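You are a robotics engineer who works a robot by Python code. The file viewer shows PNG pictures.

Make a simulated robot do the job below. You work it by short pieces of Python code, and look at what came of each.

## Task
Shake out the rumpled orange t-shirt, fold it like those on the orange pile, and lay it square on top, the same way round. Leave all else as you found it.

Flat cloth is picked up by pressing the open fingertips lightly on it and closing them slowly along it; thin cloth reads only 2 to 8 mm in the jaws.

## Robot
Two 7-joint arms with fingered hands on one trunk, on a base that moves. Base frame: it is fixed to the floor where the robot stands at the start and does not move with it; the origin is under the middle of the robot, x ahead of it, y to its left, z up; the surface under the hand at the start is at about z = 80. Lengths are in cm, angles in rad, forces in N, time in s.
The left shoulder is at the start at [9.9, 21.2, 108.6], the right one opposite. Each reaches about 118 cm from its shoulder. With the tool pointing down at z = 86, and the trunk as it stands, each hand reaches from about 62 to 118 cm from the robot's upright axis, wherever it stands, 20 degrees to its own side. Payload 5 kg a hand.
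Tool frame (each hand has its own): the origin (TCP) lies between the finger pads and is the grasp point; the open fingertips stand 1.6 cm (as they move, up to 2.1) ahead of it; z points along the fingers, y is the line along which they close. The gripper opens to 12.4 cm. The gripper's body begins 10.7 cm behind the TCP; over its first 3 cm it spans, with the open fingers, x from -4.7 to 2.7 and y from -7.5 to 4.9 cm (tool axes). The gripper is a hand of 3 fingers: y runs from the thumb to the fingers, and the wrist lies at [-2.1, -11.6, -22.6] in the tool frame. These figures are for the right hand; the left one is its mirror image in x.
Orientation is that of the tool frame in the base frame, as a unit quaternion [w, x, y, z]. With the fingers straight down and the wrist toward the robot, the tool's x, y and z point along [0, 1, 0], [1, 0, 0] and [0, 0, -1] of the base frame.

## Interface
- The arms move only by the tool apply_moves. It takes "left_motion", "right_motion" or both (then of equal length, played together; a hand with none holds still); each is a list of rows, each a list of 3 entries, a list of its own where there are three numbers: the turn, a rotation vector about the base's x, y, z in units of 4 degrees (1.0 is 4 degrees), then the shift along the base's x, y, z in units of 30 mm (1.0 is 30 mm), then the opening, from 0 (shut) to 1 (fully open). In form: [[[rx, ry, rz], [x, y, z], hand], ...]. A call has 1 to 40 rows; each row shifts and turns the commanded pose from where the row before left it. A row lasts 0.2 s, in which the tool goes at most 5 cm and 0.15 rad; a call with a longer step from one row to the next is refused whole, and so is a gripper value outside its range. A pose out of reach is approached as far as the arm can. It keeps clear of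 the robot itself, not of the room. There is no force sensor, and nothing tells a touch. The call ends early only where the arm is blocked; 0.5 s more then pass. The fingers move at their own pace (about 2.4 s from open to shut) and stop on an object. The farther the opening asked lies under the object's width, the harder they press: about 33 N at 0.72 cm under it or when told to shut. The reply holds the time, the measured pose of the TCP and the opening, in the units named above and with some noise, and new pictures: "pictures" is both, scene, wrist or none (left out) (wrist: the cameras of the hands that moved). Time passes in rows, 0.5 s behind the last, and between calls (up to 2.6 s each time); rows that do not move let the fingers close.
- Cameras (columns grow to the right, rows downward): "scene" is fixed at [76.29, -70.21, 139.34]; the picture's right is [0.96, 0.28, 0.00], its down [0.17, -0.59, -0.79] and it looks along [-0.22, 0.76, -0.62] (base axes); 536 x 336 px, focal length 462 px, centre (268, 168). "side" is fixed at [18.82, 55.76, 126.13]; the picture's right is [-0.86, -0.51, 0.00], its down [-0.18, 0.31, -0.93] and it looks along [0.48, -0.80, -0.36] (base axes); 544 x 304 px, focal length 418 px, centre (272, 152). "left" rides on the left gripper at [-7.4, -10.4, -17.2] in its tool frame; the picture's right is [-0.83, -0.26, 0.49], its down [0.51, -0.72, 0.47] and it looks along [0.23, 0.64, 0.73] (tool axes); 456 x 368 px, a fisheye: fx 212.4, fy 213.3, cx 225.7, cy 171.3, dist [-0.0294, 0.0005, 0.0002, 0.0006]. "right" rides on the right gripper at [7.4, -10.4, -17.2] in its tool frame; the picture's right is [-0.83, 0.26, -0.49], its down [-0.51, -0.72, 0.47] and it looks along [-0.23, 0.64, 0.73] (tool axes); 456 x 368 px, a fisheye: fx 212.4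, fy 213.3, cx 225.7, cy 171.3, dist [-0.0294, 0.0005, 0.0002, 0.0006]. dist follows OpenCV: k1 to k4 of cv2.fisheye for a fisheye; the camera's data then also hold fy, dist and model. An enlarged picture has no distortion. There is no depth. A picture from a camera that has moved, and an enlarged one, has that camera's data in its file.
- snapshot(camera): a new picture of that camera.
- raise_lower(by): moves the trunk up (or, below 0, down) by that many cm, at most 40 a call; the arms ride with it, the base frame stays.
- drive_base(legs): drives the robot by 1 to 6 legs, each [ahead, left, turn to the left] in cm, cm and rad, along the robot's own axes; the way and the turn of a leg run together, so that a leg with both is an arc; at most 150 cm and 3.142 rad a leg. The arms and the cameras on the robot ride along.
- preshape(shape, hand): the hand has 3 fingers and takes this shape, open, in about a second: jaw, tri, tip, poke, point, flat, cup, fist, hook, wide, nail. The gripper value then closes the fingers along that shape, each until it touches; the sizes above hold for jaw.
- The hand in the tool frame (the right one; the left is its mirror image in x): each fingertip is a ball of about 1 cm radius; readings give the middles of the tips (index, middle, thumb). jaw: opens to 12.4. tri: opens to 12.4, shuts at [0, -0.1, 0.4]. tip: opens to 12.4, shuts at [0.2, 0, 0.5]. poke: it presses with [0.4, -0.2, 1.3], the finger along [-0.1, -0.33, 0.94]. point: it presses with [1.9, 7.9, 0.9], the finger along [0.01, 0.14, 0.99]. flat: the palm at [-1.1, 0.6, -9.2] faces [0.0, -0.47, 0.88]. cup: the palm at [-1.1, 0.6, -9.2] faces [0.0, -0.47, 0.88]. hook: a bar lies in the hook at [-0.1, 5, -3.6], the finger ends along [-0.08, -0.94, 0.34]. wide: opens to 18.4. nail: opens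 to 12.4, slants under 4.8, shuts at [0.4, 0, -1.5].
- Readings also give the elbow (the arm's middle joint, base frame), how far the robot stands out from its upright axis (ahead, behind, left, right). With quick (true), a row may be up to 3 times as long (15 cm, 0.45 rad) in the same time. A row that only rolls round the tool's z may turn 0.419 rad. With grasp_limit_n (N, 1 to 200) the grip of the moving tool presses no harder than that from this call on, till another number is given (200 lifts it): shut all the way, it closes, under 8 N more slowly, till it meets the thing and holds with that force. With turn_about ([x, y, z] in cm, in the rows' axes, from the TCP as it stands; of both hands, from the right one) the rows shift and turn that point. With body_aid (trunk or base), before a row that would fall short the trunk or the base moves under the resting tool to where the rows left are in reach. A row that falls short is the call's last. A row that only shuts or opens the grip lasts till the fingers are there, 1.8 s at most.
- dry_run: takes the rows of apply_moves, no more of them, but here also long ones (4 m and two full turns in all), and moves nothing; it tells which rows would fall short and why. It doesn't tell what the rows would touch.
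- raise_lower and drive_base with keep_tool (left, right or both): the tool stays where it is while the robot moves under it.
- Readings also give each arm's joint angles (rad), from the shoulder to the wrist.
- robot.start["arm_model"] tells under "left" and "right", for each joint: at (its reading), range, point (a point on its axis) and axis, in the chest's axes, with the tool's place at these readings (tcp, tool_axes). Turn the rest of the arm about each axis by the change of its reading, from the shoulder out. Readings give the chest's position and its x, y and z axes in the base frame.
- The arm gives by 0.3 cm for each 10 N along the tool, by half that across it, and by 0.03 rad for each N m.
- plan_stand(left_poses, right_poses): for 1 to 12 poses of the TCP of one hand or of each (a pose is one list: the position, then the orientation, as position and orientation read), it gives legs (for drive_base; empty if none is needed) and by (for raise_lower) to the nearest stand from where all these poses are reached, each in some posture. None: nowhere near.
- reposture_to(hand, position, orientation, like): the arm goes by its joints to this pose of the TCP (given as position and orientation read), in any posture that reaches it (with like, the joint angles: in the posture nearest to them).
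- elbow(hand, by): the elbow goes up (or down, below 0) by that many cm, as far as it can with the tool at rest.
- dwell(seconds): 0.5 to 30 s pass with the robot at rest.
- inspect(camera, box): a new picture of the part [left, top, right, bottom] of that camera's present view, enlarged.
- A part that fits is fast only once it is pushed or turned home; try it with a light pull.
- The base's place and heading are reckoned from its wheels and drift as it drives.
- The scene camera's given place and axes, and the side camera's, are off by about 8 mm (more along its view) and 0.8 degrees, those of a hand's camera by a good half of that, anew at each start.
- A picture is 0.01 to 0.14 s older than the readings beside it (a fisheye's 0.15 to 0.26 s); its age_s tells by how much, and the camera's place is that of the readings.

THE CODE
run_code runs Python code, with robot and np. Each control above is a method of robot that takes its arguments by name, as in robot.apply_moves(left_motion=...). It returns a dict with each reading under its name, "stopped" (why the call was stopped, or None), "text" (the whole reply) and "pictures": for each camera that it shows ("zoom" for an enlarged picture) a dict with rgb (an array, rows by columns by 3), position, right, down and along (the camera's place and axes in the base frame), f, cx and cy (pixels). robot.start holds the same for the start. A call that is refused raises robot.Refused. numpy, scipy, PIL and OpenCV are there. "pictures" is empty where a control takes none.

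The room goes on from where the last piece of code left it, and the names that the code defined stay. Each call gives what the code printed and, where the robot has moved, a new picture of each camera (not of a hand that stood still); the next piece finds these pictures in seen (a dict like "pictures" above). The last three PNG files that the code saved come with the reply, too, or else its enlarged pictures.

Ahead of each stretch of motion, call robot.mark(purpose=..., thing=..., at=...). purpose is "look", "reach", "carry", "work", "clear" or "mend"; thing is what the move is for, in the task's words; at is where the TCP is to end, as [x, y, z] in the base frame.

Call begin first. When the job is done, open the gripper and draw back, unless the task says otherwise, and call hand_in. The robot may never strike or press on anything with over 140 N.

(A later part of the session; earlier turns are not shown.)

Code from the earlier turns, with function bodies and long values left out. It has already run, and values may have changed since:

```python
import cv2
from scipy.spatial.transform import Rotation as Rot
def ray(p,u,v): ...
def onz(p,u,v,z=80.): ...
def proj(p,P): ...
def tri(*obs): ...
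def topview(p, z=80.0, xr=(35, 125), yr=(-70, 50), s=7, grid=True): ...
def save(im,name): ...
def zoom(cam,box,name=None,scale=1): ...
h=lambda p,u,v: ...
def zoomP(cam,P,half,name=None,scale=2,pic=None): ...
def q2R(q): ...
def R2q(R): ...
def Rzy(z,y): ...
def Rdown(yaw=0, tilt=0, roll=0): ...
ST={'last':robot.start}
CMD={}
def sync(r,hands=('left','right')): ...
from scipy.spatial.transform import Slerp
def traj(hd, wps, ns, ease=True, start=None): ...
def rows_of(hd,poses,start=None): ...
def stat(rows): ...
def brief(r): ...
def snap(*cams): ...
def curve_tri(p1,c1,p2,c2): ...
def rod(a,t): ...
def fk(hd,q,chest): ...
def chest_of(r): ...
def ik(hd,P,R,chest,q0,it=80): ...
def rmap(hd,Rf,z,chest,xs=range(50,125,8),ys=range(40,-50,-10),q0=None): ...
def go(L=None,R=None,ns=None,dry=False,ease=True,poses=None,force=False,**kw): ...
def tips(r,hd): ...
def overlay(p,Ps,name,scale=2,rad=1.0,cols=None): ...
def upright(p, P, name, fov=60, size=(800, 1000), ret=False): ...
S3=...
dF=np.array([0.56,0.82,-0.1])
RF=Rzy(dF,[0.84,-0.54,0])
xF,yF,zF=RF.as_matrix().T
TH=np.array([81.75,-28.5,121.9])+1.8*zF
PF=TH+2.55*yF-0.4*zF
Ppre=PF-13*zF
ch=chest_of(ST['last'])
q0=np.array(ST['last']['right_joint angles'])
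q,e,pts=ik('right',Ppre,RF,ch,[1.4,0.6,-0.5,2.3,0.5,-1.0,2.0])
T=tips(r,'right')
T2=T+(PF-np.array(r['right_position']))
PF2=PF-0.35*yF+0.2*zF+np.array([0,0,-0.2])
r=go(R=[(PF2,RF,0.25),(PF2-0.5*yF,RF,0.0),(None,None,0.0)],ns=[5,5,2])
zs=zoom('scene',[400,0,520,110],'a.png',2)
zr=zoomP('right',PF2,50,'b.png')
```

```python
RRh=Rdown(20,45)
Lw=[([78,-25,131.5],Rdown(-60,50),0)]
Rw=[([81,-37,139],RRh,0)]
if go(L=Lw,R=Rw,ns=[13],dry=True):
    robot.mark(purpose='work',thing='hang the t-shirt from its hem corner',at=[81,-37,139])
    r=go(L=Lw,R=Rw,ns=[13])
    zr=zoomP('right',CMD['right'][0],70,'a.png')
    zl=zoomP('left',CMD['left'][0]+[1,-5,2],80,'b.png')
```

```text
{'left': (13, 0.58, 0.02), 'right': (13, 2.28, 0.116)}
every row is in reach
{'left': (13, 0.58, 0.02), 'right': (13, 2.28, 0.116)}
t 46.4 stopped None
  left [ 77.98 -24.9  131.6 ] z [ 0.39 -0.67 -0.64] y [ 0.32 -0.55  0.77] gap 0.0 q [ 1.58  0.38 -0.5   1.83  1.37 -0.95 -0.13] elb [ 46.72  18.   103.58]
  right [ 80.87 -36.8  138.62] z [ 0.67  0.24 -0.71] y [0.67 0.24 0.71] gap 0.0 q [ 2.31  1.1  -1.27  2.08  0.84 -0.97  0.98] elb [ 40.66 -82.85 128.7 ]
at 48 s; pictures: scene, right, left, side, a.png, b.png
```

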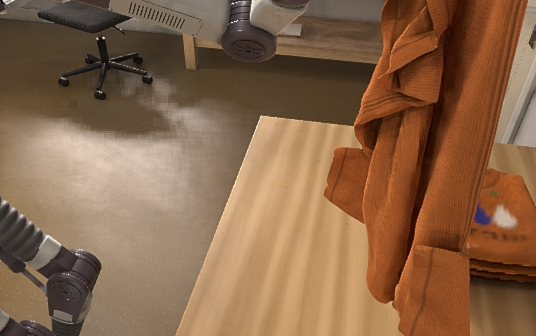

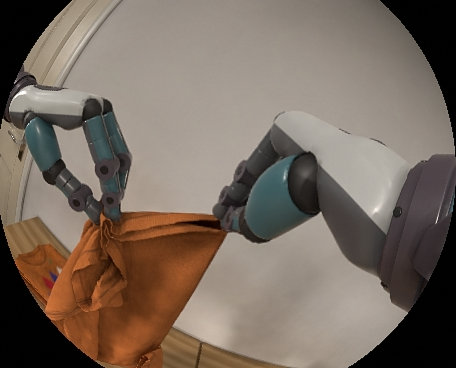

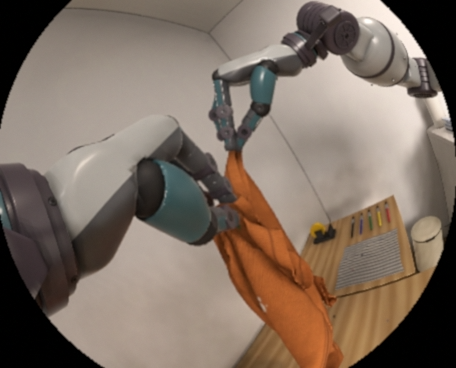

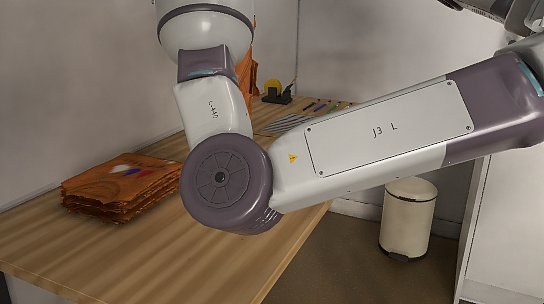

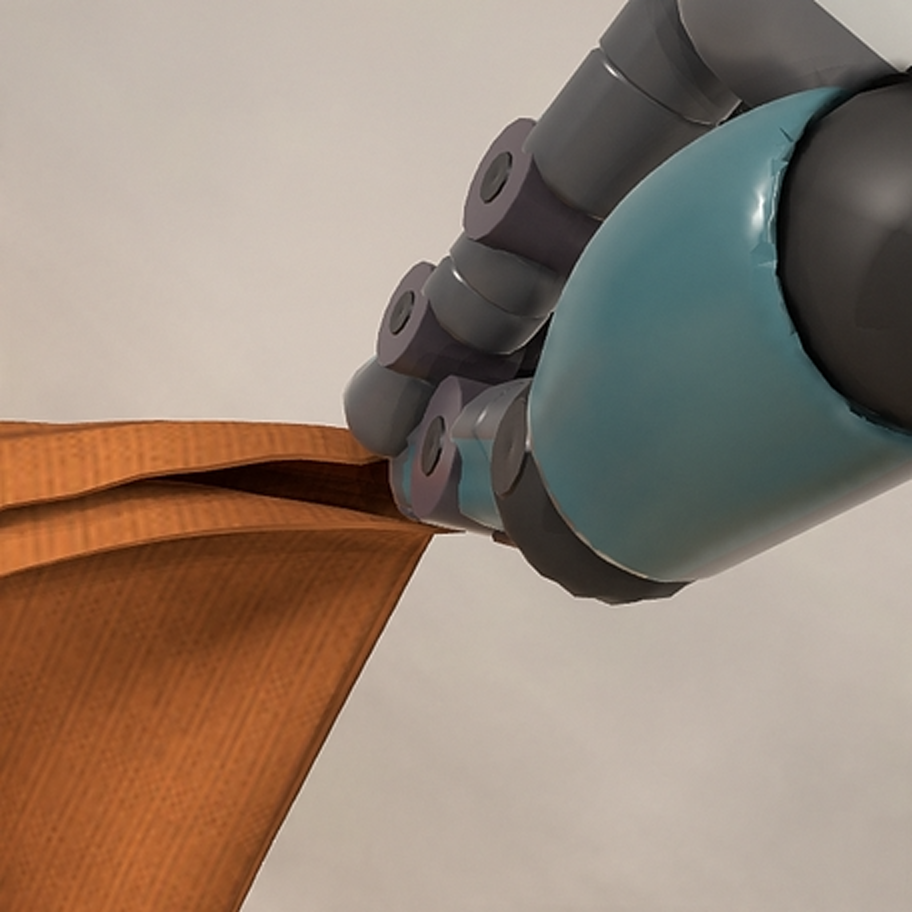

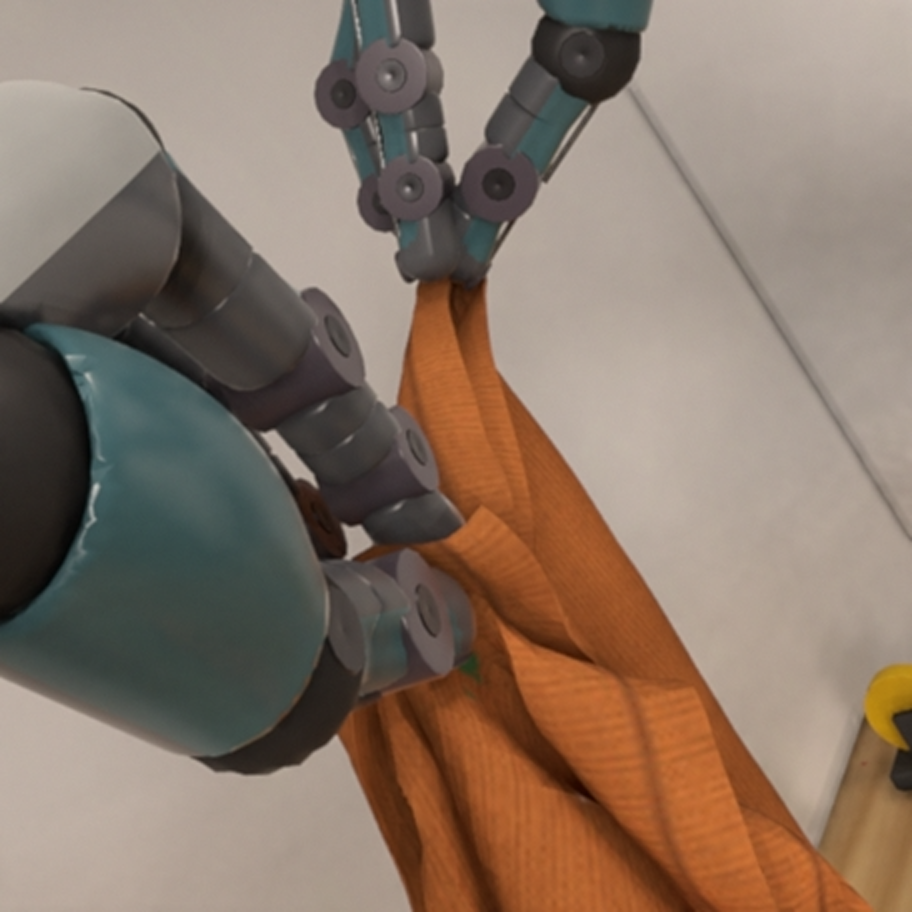

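```python
RLn=Rzy([0.62,-0.76,-0.2],[0.77,0.63,0.0])
Lw=[(None,None,0.4),([74.5,-18.5,131],None,0.45),([71,-17,113],RLn,0.35)]
if go(L=Lw,ns=[4,4,10],dry=True):
    robot.mark(purpose='reach',thing='other hem corner of the t-shirt',at=[80,-30,112])
    r=go(L=Lw,ns=[4,4,10])
```

```text
{'left': (18, 2.66, 0.17)}
every row is in reach
{'left': (18, 2.66, 0.17)}
Traceback (most recent call last):
  File "code31", line 6, in <module>
    r=go(L=Lw,ns=[4,4,10])
  File "code15", line 12, in go
    r=robot.apply_moves(**args,**kw)
Refused: row 9 steps farther than a row can; nothing moved
at 48 s; pictures: scene, side
```

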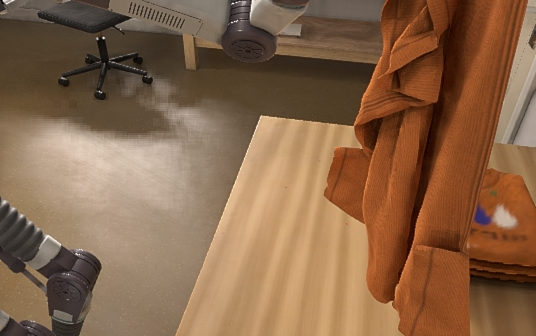

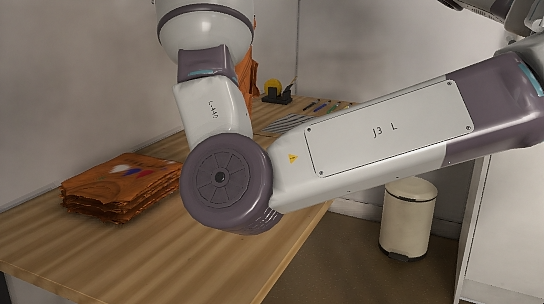

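```python
def predict(hd,poses,q=None,chest=None,every=3,show=True):
    q=np.array(ST['last'][hd+'_joint angles']) if q is None else q; chest=chest or chest_of(ST['last']); out=[]
    for i,p in enumerate(poses):
        q,e,pts=ik(hd,p[0],p[1],chest,q); out.append((q,e,pts))
        if show and (i%every==every-1 or i==len(poses)-1): print(hd,i,p[0],'q',q,'e',round(e,3),'elb',pts[3],'wr',pts[5])
    return out
RLm=Slerp([0,1],Rot.concatenate([CMD['left'][1],RLn]))(0.5)
Lw=[(None,None,0.4),([74.5,-18.5,131],None,0.45),([73,-17,116],RLm,0.35)]
predict('left',traj('left',Lw,[4,4,7]))
if go(L=Lw,ns=[4,4,7],dry=True):
    r=go(L=Lw,ns=[4,4,7])
```

```text
left 2 [ 78.  -25.  131.5] q [ 1.58  0.38 -0.51  1.83  1.37 -0.95 -0.12] e 0.0 elb [ 46.7   17.85 103.73] wr [ 67.48  -2.53 137.12]
left 5 [ 76.43 -21.95 131.36] q [ 1.56  0.43 -0.47  1.87  1.41 -0.97 -0.13] e 0.0 elb [ 45.12  20.12 103.13] wr [ 65.92   0.52 136.98]
left 8 [ 74.15 -18.12 130.01] q [ 1.46  0.51 -0.4   1.97  1.39 -0.93 -0.01] e 0.0 elb [ 41.62  23.11 100.52] wr [ 62.68   4.13 134.56]
left 11 [ 73.32 -17.29 121.74] q [ 1.2   0.5  -0.35  2.11  1.1  -0.81  0.38] e 0.0 elb [34.72 22.36 91.62] wr [ 58.72   3.45 123.7 ]
left 14 [ 73. -17. 116.] q [ 0.98  0.37 -0.27  2.2   0.77 -0.84  0.72] e 0.0 elb [29.37 16.01 83.73] wr [ 55.2    1.17 116.52]
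{'left': (15, 3.15, 0.122)}
every row is in reach
{'left': (15, 3.15, 0.122)}
t 52.8 stopped None
  left [ 72.74 -16.85 115.94] z [ 0.44 -0.8  -0.4 ] y [0.77 0.11 0.63] gap 4.15 q [ 0.96  0.36 -0.25  2.21  0.78 -0.84  0.7 ] elb [28.7  15.34 83.28]
  right [ 80.91 -36.85 138.62] z [ 0.66  0.24 -0.71] y [0.67 0.24 0.71] gap 0.0 q [ 2.3   1.1  -1.27  2.08  0.84 -0.97  0.99] elb [ 40.66 -82.85 128.7 ]
at 53 s; pictures: scene, left, side
```

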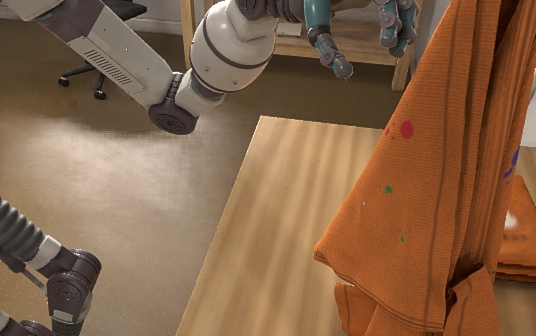

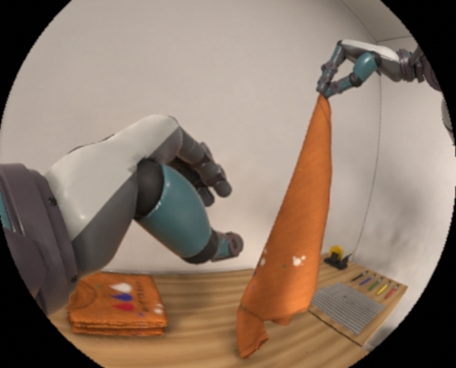

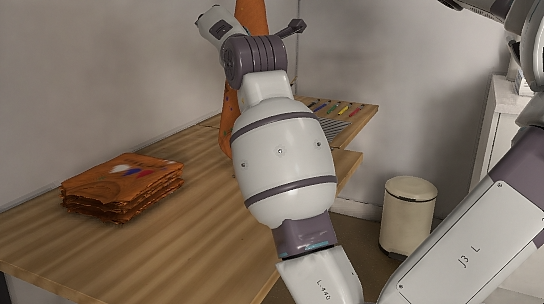

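```python
S4=snap()
zs=zoom('scene',[300,170,520,336],'a.png',2)
zl=zoom('left',[230,235,340,365],'b.png',2)
zr=zoomP('right',[78,-37,112],75,'c.png')
```

```text
at 59 s; pictures: a.png, b.png, c.png
```

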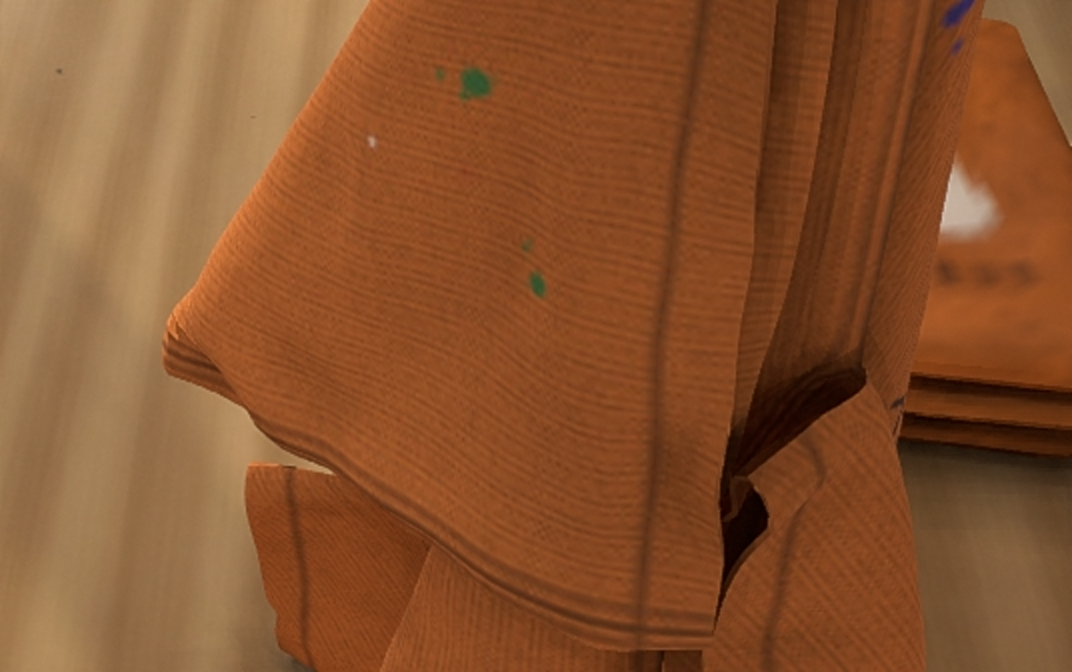

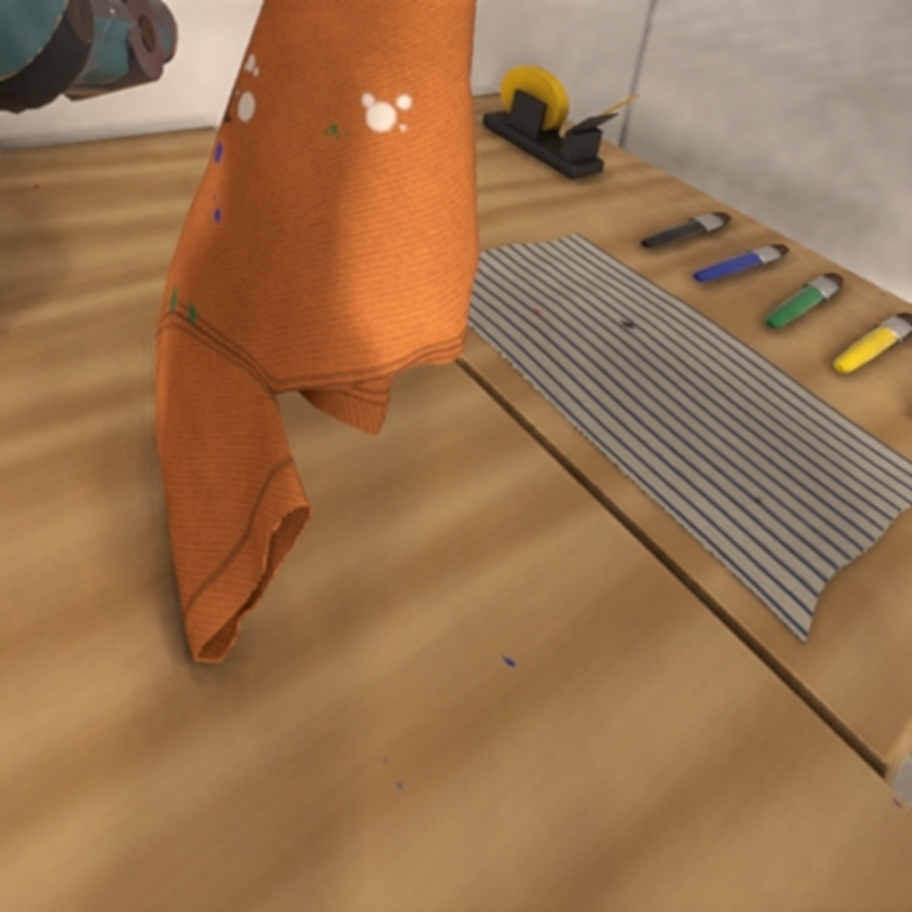

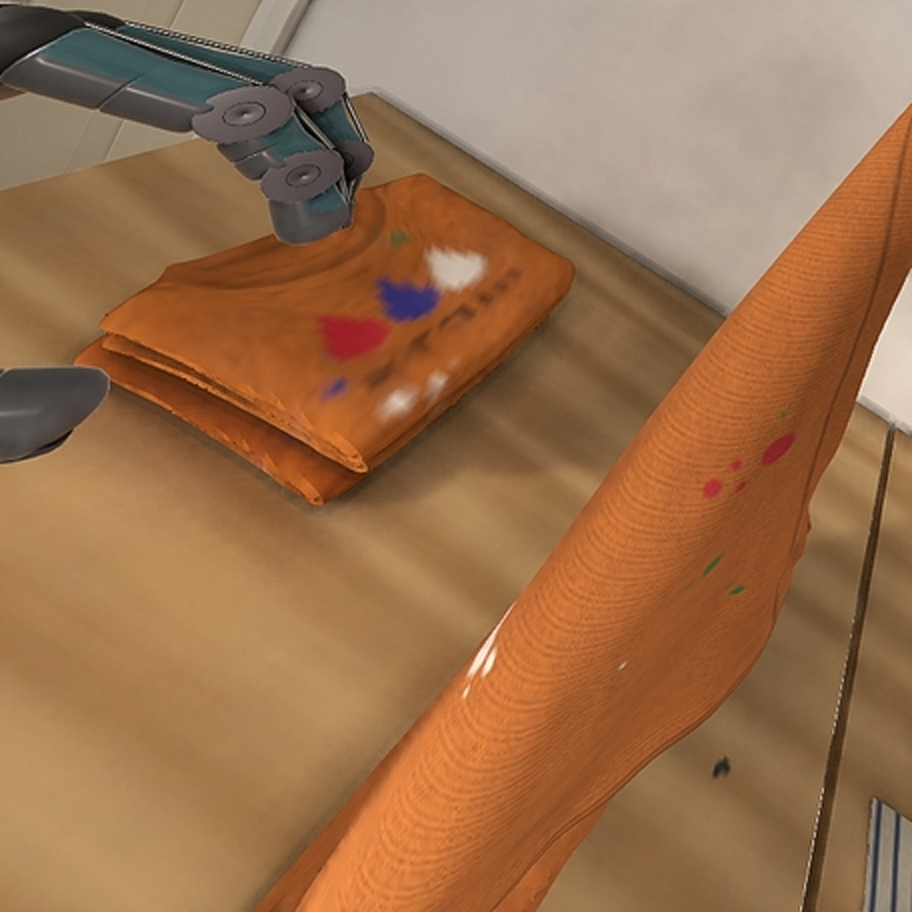

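```python
pts={
'green':[h(zs,475,83),h(zr,711,566)],
'green2':[h(zs,537,285),h(zr,737,590)],
'white':[h(zs,372,142),h(zr,623,665)],
'N?':[h(zs,713,648),h(zr,778,615)],
'fold':[h(zs,166,368),h(zl,440,362)],
'cuff':[h(zs,247,466),h(zl,308,510)],
}
for k,v in pts.items(): print(k,*tri(*v))
curve_tri(zs,[(260,425),(400,520),(560,625),(713,648)],zr,[(808,520),(778,615),(760,660),(680,740),(590,830),(540,880)])
ch=chest_of(ST['last'])
for yaw,tilt in [(90,45),(110,45),(110,60),(125,55)]:
    print(yaw,tilt); o=predict('right',traj('right',[([80,-33,140],Rdown(yaw,tilt),0)],[14]),every=100)
```

```text
green [ 77.79 -39.62 114.29] [0.04, 0.04]
green2 [ 79.76 -41.59 110.94] [0.07, 0.07]
white [ 75.99 -38.58 111.28] [0.08, 0.08]
N? [ 84.2  -45.12 104.89] [0.33, 0.33]
fold [ 71.76 -35.51  99.03] [0.41, 0.41]
cuff [ 73.89 -32.07  91.11] [0.18, 0.18]
(260, 425) [ 74.83 -40.41 103.51] [0.41, 0.41]
(400, 520) [ 78.04 -42.04 102.95] [0.0, 0.0]
(560, 625) [ 81.59 -44.57 103.98] [0.01, 0.01]
(713, 648) [ 84.44 -45.09 105.14] [0.0, 0.0]
90 45
right 13 [ 80. -33. 140.] q [ 2.06  0.85 -0.96  1.38  2.53 -1.18 -0.85] e 0.0 elb [ 49.4  -74.93 123.78] wr [ 82.14 -57.13 147.75]
110 45
right 13 [ 80. -33. 140.] q [ 2.1   0.66 -0.96  1.06  2.67 -1.58 -1.01] e 0.0 elb [ 54.15 -67.61 125.42] wr [ 90.26 -54.94 147.75]
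110 60
right 13 [ 80. -33. 140.] q [ 1.95  0.67 -0.83  1.12  2.8  -1.46 -1.04] e 0.0 elb [ 53.87 -68.25 119.78] wr [ 90.66 -56.06 141.25]
125 55
right 13 [ 80. -33. 140.] q [ 2.08  0.51 -0.9   0.83  2.83 -1.83 -1.06] e 0.0 elb [ 57.09 -61.16 124.47] wr [ 96.15 -52.34 143.45]
at 59 s; pictures: none, as the robot has not moved
```

```python
RLn=Rzy([-0.1,-0.98,-0.12],[1,-0.1,0.0])
Lw=[([80,-14,110],RLn,0.3)]
Rw=[([76,-35,141],Rdown(112,45),0)]
predict('left',traj('left',Lw,[14]),every=5)
if go(L=Lw,R=Rw,ns=[14],dry=True):
    robot.mark(purpose='reach',thing='other hem corner of the t-shirt',at=[83,-32,108])
    r=go(L=Lw,R=Rw,ns=[14])
```

```text
left 4 [ 75.04 -16.13 114.25] q [ 1.02  0.37 -0.23  2.07  1.05 -0.91  0.76] e 0.002 elb [30.7  16.5  84.81] wr [ 60.     4.37 115.74]
left 9 [ 78.61 -14.59 111.19] q [ 1.06  0.37 -0.22  1.86  1.33 -0.97  0.73] e 0.002 elb [32.44 16.36 85.88] wr [ 66.74   7.88 112.61]
left 13 [ 80. -14. 110.] q [ 1.1   0.35 -0.21  1.72  1.49 -1.06  0.77] e 0.001 elb [34.01 15.63 86.63] wr [ 70.77   9.71 110.63]
{'left': (14, 1.03, 0.062), 'right': (14, 0.61, 0.115)}
every row is in reach
{'left': (14, 1.03, 0.062), 'right': (14, 0.61, 0.115)}
t 62.6 stopped None
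  left [ 79.91 -13.9  109.87] z [-0.09 -0.99 -0.12] y [ 1.   -0.1   0.01] gap 3.58 q [ 1.09  0.34 -0.2   1.73  1.49 -1.06  0.76] elb [33.93 15.37 86.44]
  right [ 76.2 -35.  140.6] z [-0.26  0.66 -0.7 ] y [-0.26  0.65  0.71] gap 0.0 q [ 1.98  0.67 -0.7   1.19  2.55 -1.61 -0.87] elb [ 54.25 -68.48 121.17]
at 63 s; pictures: scene, right, left, side
```

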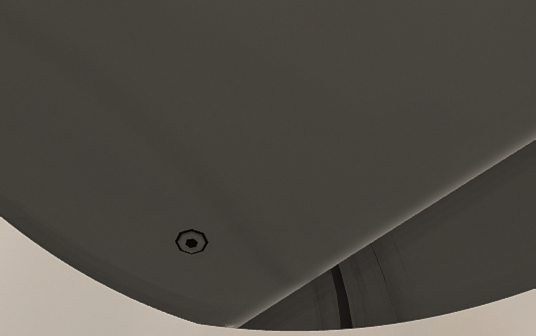

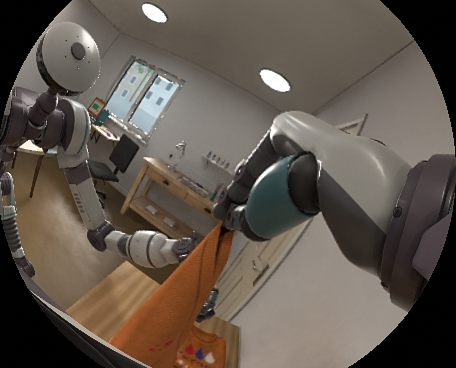

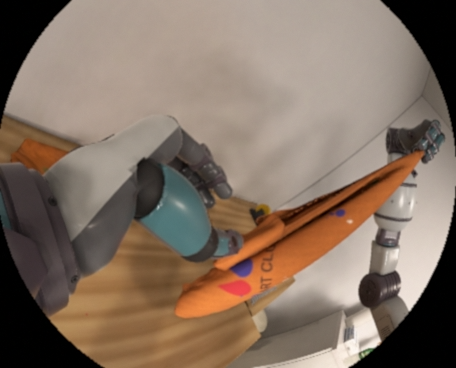

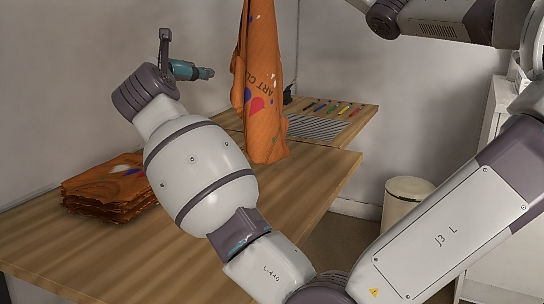

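```python
r=robot.dwell(seconds=1.0)
S5=snap()
zd=zoom('side',[205,30,305,130],'a.png',2)
zl=zoom('left',[215,175,335,285],'b.png',2)
```

```text
at 69 s; pictures: scene, side, a.png, b.png
```

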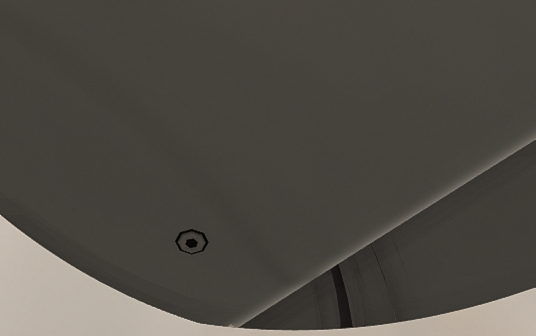

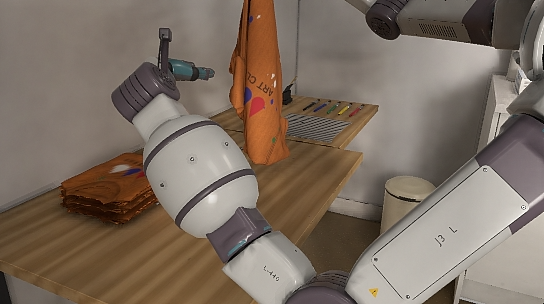

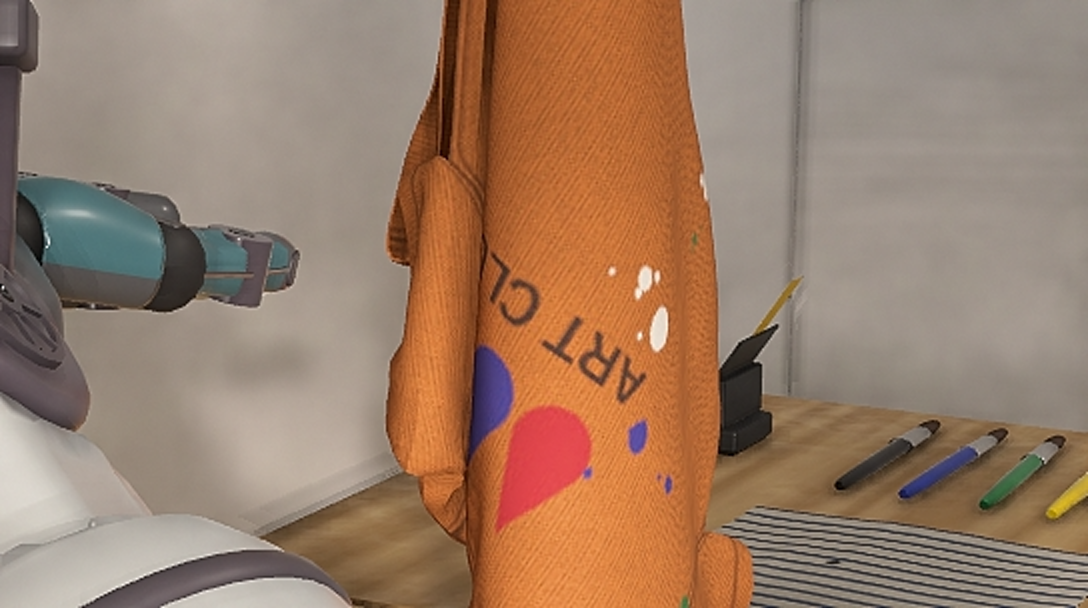

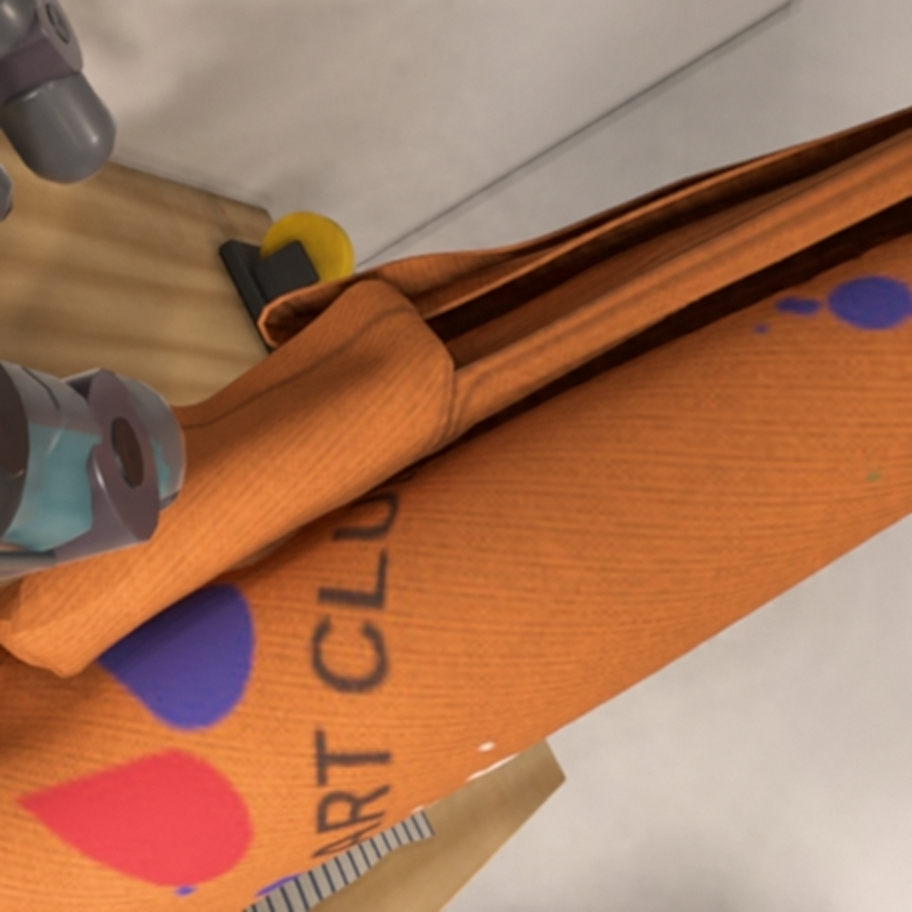

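```python
zlA=zl
pts={
'N':[h(zl,264,332),h(zd,393,260)],
'sleeve cuff top':[h(zl,365,282),h(zd,418,172)],
'armpit':[h(zl,452,368),h(zd,443,157)],
'sleeve low':[h(zl,70,672),h(zd,462,472)],
'red tip':[h(zl,22,800),h(zd,497,533)],
}
for k,v in pts.items(): print(k,*tri(*v))
o,d=ray(zl,264/2,332/2); print(o,[o+d*t for t in (36,38,40,42,44)])
o,d=ray(zl,365/2,282/2); print([o+d*t for t in (34,36,38,40,42)])
```

```text
N [ 83.47 -30.91 106.62] [0.11, 0.11]
sleeve cuff top [ 83.98 -33.4  109.61] [0.46, 0.46]
armpit [ 79.72 -29.54 111.32] [0.13, 0.13]
sleeve low [ 77.23 -26.95  99.33] [0.11, 0.11]
red tip [ 75.09 -26.34  97.26] [0.17, 0.17]
[ 71.08   3.15 119.27] [array([ 82.73, -28.75, 107.32]), array([ 83.38, -30.52, 106.65]), array([ 84.03, -32.29, 105.99]), array([ 84.68, -34.06, 105.33]), array([ 85.32, -35.83, 104.66])]
[array([ 82.15, -27.83, 110.69]), array([ 82.81, -29.65, 110.18]), array([ 83.46, -31.47, 109.68]), array([ 84.11, -33.3 , 109.18]), array([ 84.76, -35.12, 108.67])]
at 69 s; pictures: none, as the robot has not moved
```

```python
RLn=Rzy([-0.42,-0.9,-0.03],[0.9,-0.42,0.0])
Lw=[([87,-24.5,106.6],RLn,0.22)]
if go(L=Lw,ns=[7],dry=True):
    r=go(L=Lw,ns=[7])
    zl=zoomP('left',[83.5,-31,108],55,'b.png')
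    zd=zoom('side',[205,40,275,110],'a.png',2)
    print(zl['position'],tips(r,'left'))
```

```text
{'left': (7, 2.78, 0.05)}
every row is in reach
{'left': (7, 2.78, 0.05)}
t 71.4 stopped None
  left [ 86.79 -24.55 106.55] z [-0.42 -0.91 -0.03] y [ 0.91 -0.42  0.01] gap 2.64 q [ 1.33  0.18 -0.4   1.2   1.83 -1.18  0.38] elb [43.47  8.32 92.36]
  right [ 76.15 -34.99 140.6 ] z [-0.26  0.66 -0.7 ] y [-0.26  0.65  0.71] gap 0.0 q [ 1.98  0.67 -0.7   1.2   2.55 -1.61 -0.87] elb [ 53.96 -68.36 121.25]
[ 84.22  -4.74 114.4 ] [[ 88.79 -26.02 107.39]
 [ 88.82 -25.96 105.03]
 [ 84.37 -23.86 106.57]]
at 72 s; pictures: scene, left, side, b.png, a.png
```

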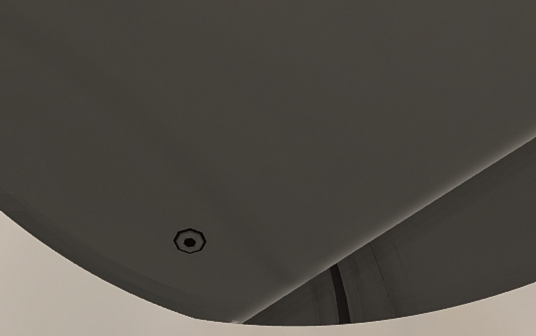

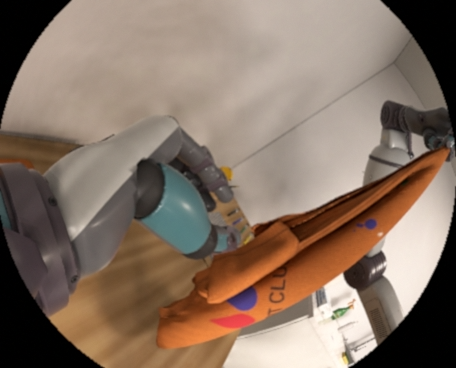

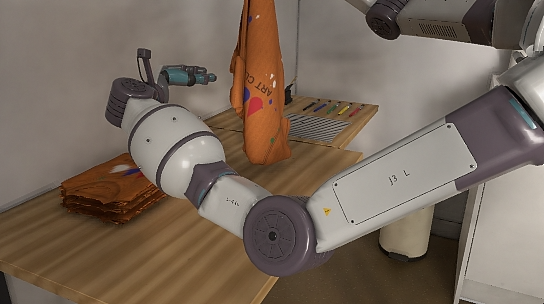

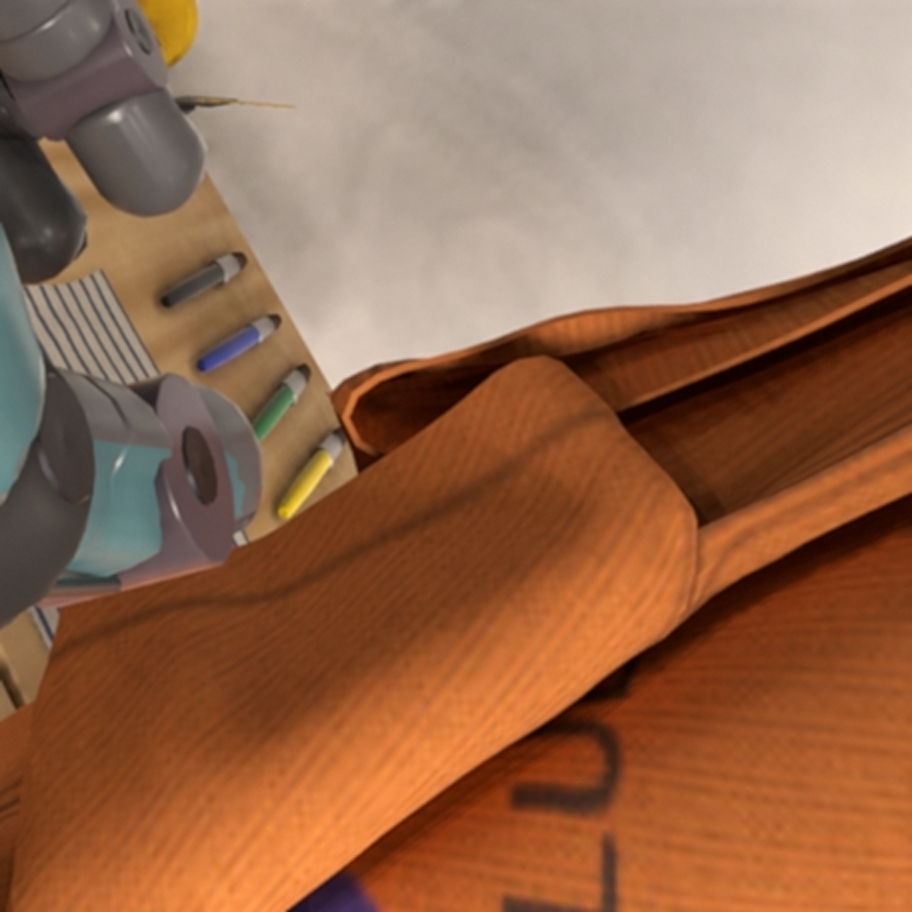

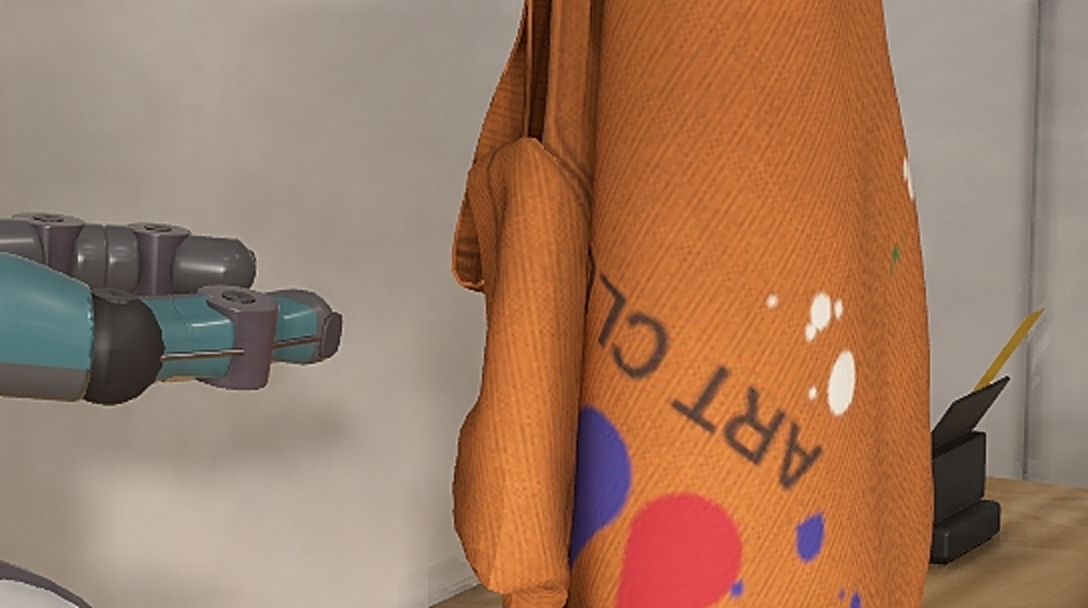

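```python
pts={
'N':[h(zlA,264,327),h(zl,347,415)],
'N3':[h(zlA,264,327),h(zl,347,415),h(zd,462,283)],
'N outer':[h(zlA,283,297),h(zl,378,370)],
'N inner':[h(zlA,272,347),h(zl,368,455)],
'sleeve cuff top':[h(zlA,368,282),h(zl,540,358)],
'sleeve stitch':[h(zlA,405,302),h(zl,610,412)],
'armpit':[h(zlA,452,368),h(zl,697,525)],
}
for k,v in pts.items(): print(k,*tri(*v))
curve_tri(zl,[(560,420),(450,490),(330,565),(200,605),(80,640)],zlA,[(405,302),(360,325),(300,375),(240,405),(180,432),(100,480)])
curve_tri(zl,[(480,390),(400,450),(300,510),(240,545)],zlA,[(368,282),(340,295),(280,345),(220,390),(175,408),(100,450)])
T=tips(ST['last'],'left'); print(proj(zd,T)*2, proj(zl,T)*2)
```

```text
N [ 83.68 -30.96 106.68] [0.12, 0.12]
N3 [ 83.71 -31.36 106.6 ] [0.2, 0.09, 0.11]
N outer [ 84.1  -30.85 107.62] [0.11, 0.11]
N inner [ 82.94 -30.61 106.78] [0.12, 0.12]
sleeve cuff top [ 83.02 -30.27 110.25] [0.17, 0.17]
sleeve stitch [ 81.86 -29.75 110.95] [0.08, 0.08]
armpit [ 79.83 -29.76 111.21] [0.08, 0.08]
(560, 420) [ 82.06 -30.35 110.17] [0.0, 0.0]
(450, 490) [ 81.88 -30.3  107.97] [0.01, 0.01]
(330, 565) [ 81.72 -29.88 105.6 ] [0.0, 0.0]
(200, 605) [ 82.07 -30.28 102.96] [0.0, 0.0]
(80, 640) [ 82.4  -31.34  99.97] [0.01, 0.01]
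(480, 390) [ 83.07 -30.26 109.27] [0.0, 0.0]
(400, 450) [ 82.81 -30.25 107.55] [0.0, 0.0]
(300, 510) [ 82.68 -30.57 105.34] [0.0, 0.0]
(240, 545) [ 82.64 -30.36 104.12] [0.0, 0.0]
[[208.33 270.4 ]
 [211.09 351.18]
 [282.07 325.37]] [[141.51 143.08]
 [ 19.07 215.98]
 [183.94 456.29]]
at 72 s; pictures: none, as the robot has not moved
```

```python
off=np.array(ST['last']['left_position'])-T[2]
d=np.array([-0.4,-0.9,-0.15]); C=np.array([83.45,-30.8,107.95])
Lw=[(C-2.2*d+off,RLn,0.22),(C+2.2*d+off,RLn,0.22)]
r=go(L=Lw,ns=[4,5])
zl=zoomP('left',CMD['left'][0],45,'b.png')
zd=zoom('side',[205,40,275,110],'a.png',2)
```

```text
{'left': (9, 1.76, 0.0)}
t 74.6 stopped None
  left [ 84.91 -33.52 107.54] z [-0.42 -0.91 -0.03] y [ 0.91 -0.42  0.01] gap 2.64 q [ 1.31  0.1  -0.46  1.28  1.74 -1.08  0.46] elb [43.9   4.47 91.07]
  right [ 76.18 -34.98 140.59] z [-0.26  0.66 -0.7 ] y [-0.26  0.65  0.71] gap 0.0 q [ 1.98  0.67 -0.7   1.2   2.55 -1.61 -0.87] elb [ 53.96 -68.36 121.25]
at 77 s; pictures: scene, left, side, b.png, a.png
```

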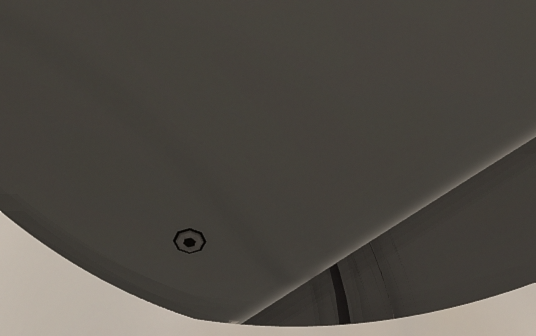

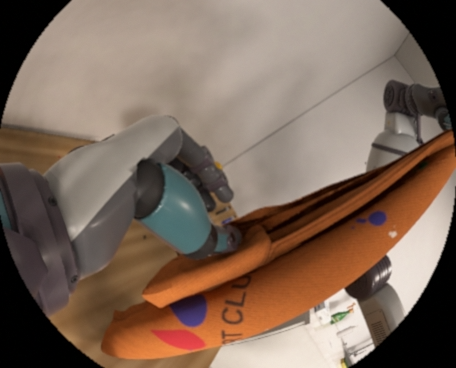

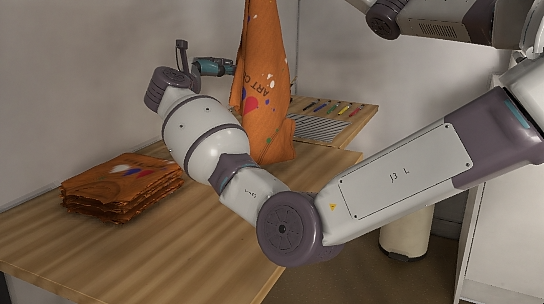

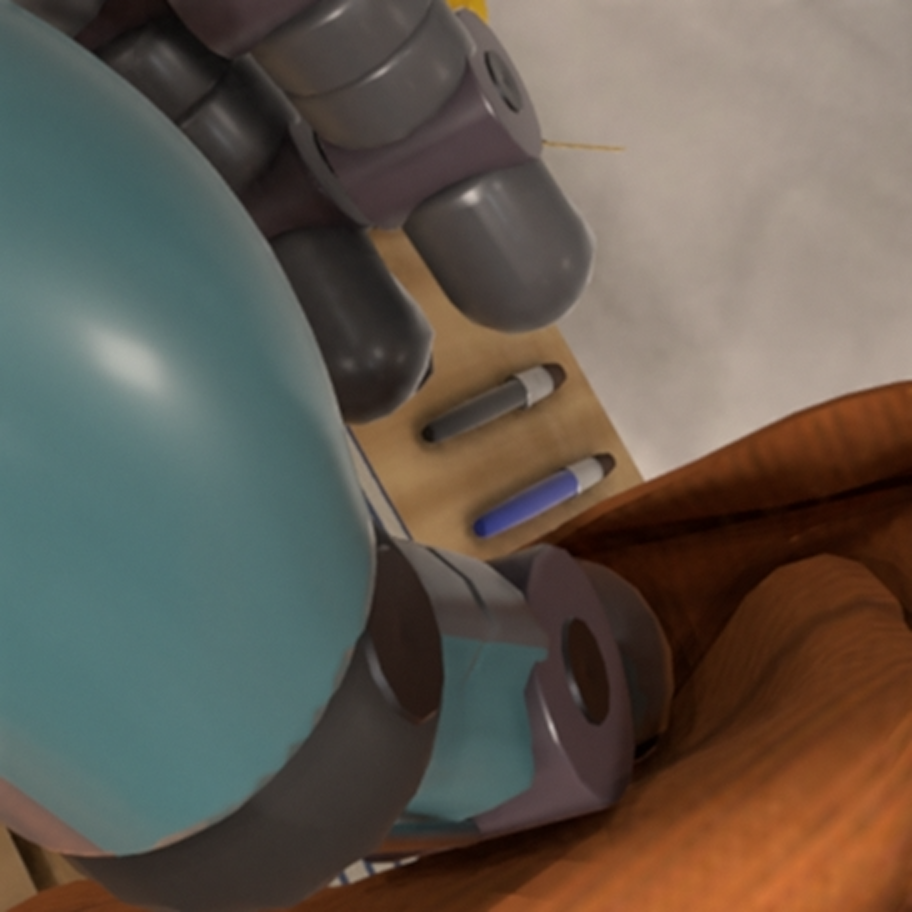

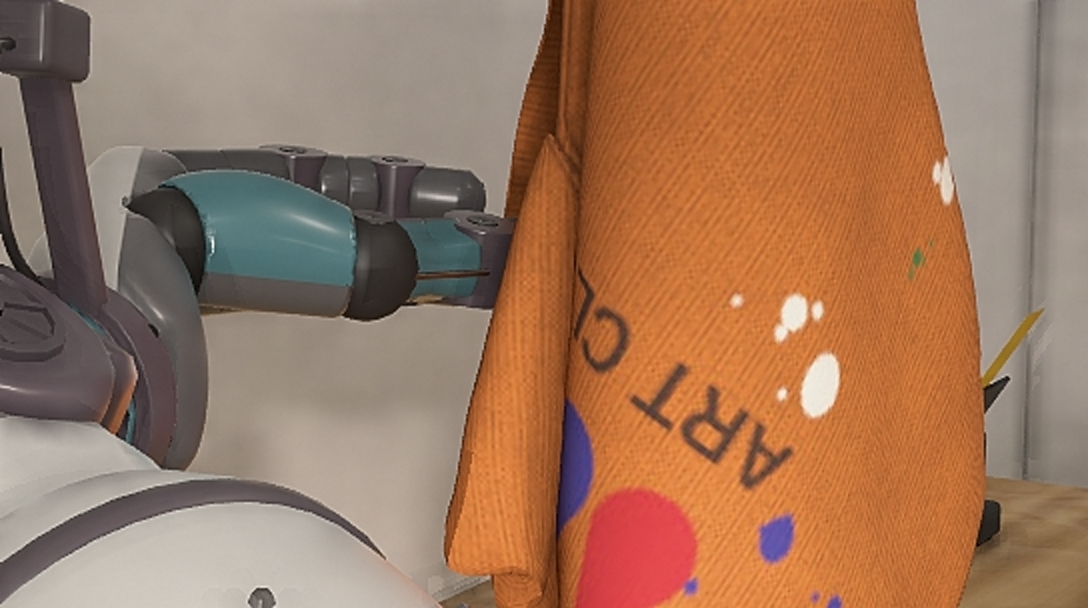

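```python
T=tips(ST['last'],'left'); print(T,proj(zd,T)*2, proj(zl,T)*2)
curve_tri(zl,[(880,385),(780,420),(700,460),(600,510)],zd,[(548,20),(530,80),(515,150),(508,215),(503,280)])
```

```text
[[ 86.91 -35.   108.38]
 [ 86.94 -34.92 106.02]
 [ 82.49 -32.83 107.56]] [[443.33 199.48]
 [443.94 276.51]
 [520.39 249.29]] [[496.93 242.49]
 [330.82 340.16]
 [551.8  668.13]]
(880, 385) [ 83.41 -34.55 111.53] [0.0, 0.0]
(780, 420) [ 83.59 -34.34 110.47] [0.01, 0.01]
(700, 460) [ 83.62 -34.11 109.55] [0.0, 0.0]
(600, 510) [ 83.66 -33.89 108.4 ] [0.0, 0.0]
at 77 s; pictures: none, as the robot has not moved
```

```python
zl2=zoom('left',[222,200,302,270])
im=cv2.resize(zl2['rgb'],None,fx=2,fy=2,interpolation=cv2.INTER_CUBIC).astype(float)
save(np.clip((im/255)**0.55*255,0,255).astype(np.uint8),'a.png')
zr=zoomP('right',[83,-34,108],40,'b.png')
```

```text
at 77 s; pictures: a.png, b.png
```

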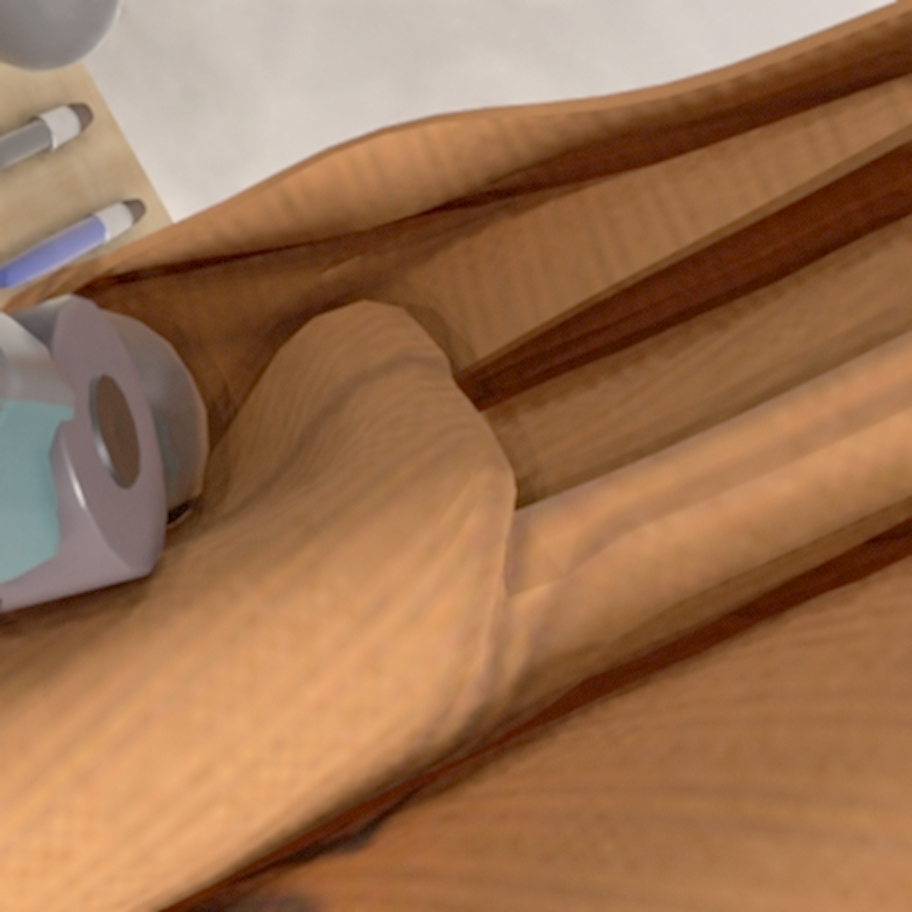

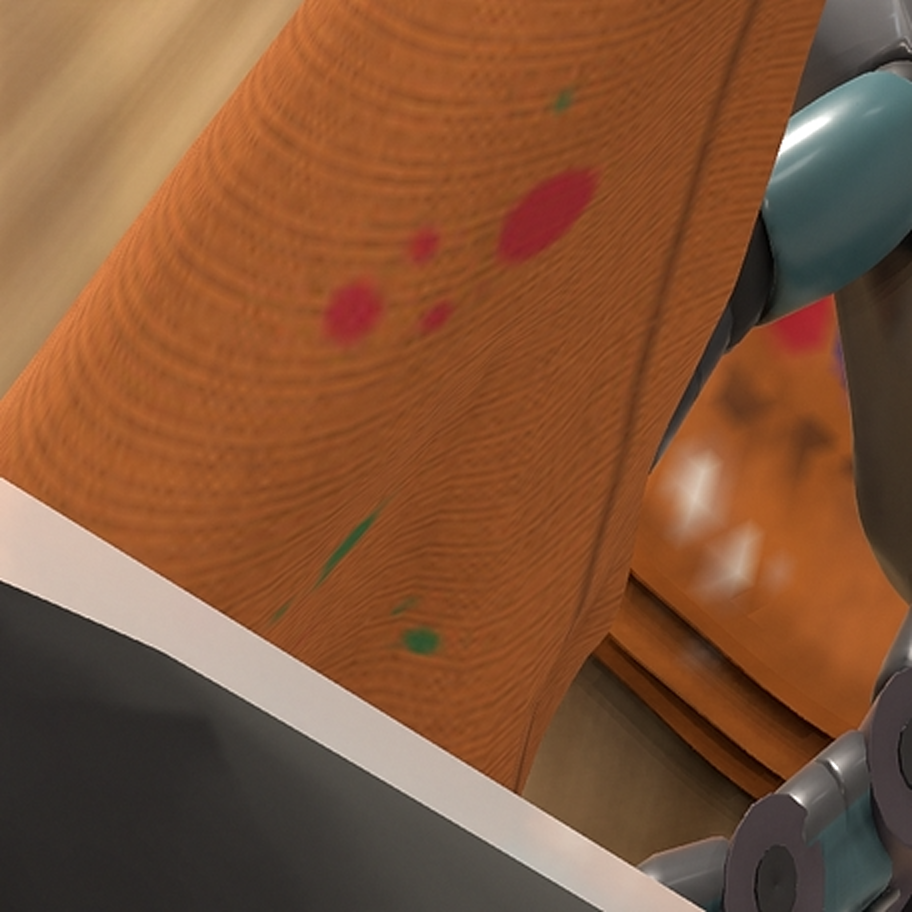

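```python
R2=Rot.from_euler('z',-20,degrees=True)*RLn
th_tool=np.array(ST['last']['left_fingertips'][2])
th2=T[2]+np.array([0.0,-4.0,-0.1])
P2=th2-R2.apply(th_tool)
y2=R2.as_matrix()[:,1]
Lw=[(P2,R2,0.2),(P2-1.0*y2+[0,-1,0],R2,0.0),(None,None,0.0)]
r=go(L=Lw,ns=[4,3,3])
robot.mark(purpose='work',thing='spread the t-shirt by its hem corners',at=[90,-27,110])
r=go(L=[(CMD['left'][0]+[5,8,2],RLn,0)],ns=[5])
zl=zoomP('left',CMD['left'][0],60,'b.png')
zd=zoom('side',[185,30,295,130],'a.png',2)
```

```text
{'left': (10, 1.66, 0.087)}
t 79.1 stopped None
  left [ 83.71 -38.51 107.34] z [-0.7  -0.71 -0.03] y [ 0.71 -0.7   0.  ] gap 0.02 q [ 1.51 -0.02 -0.56  0.89  1.97 -1.37  0.21] elb [49.78 -1.23 99.07]
  right [ 76.17 -34.98 140.58] z [-0.26  0.66 -0.7 ] y [-0.26  0.65  0.71] gap 0.0 q [ 1.98  0.67 -0.7   1.2   2.55 -1.61 -0.87] elb [ 54.33 -68.52 121.21]
{'left': (5, 2.85, 0.07)}
t 81.2 stopped None
  left [ 88.93 -30.34 109.42] z [-0.42 -0.91 -0.04] y [ 0.91 -0.42  0.  ] gap 0.02 q [ 1.42  0.13 -0.5   1.13  1.85 -1.1   0.39] elb [46.65  6.16 95.87]
  right [ 76.17 -34.98 140.59] z [-0.26  0.66 -0.7 ] y [-0.26  0.65  0.71] gap 0.0 q [ 1.98  0.67 -0.7   1.2   2.55 -1.61 -0.87] elb [ 54.33 -68.52 121.21]
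at 83 s; pictures: scene, left, side, b.png, a.png
```

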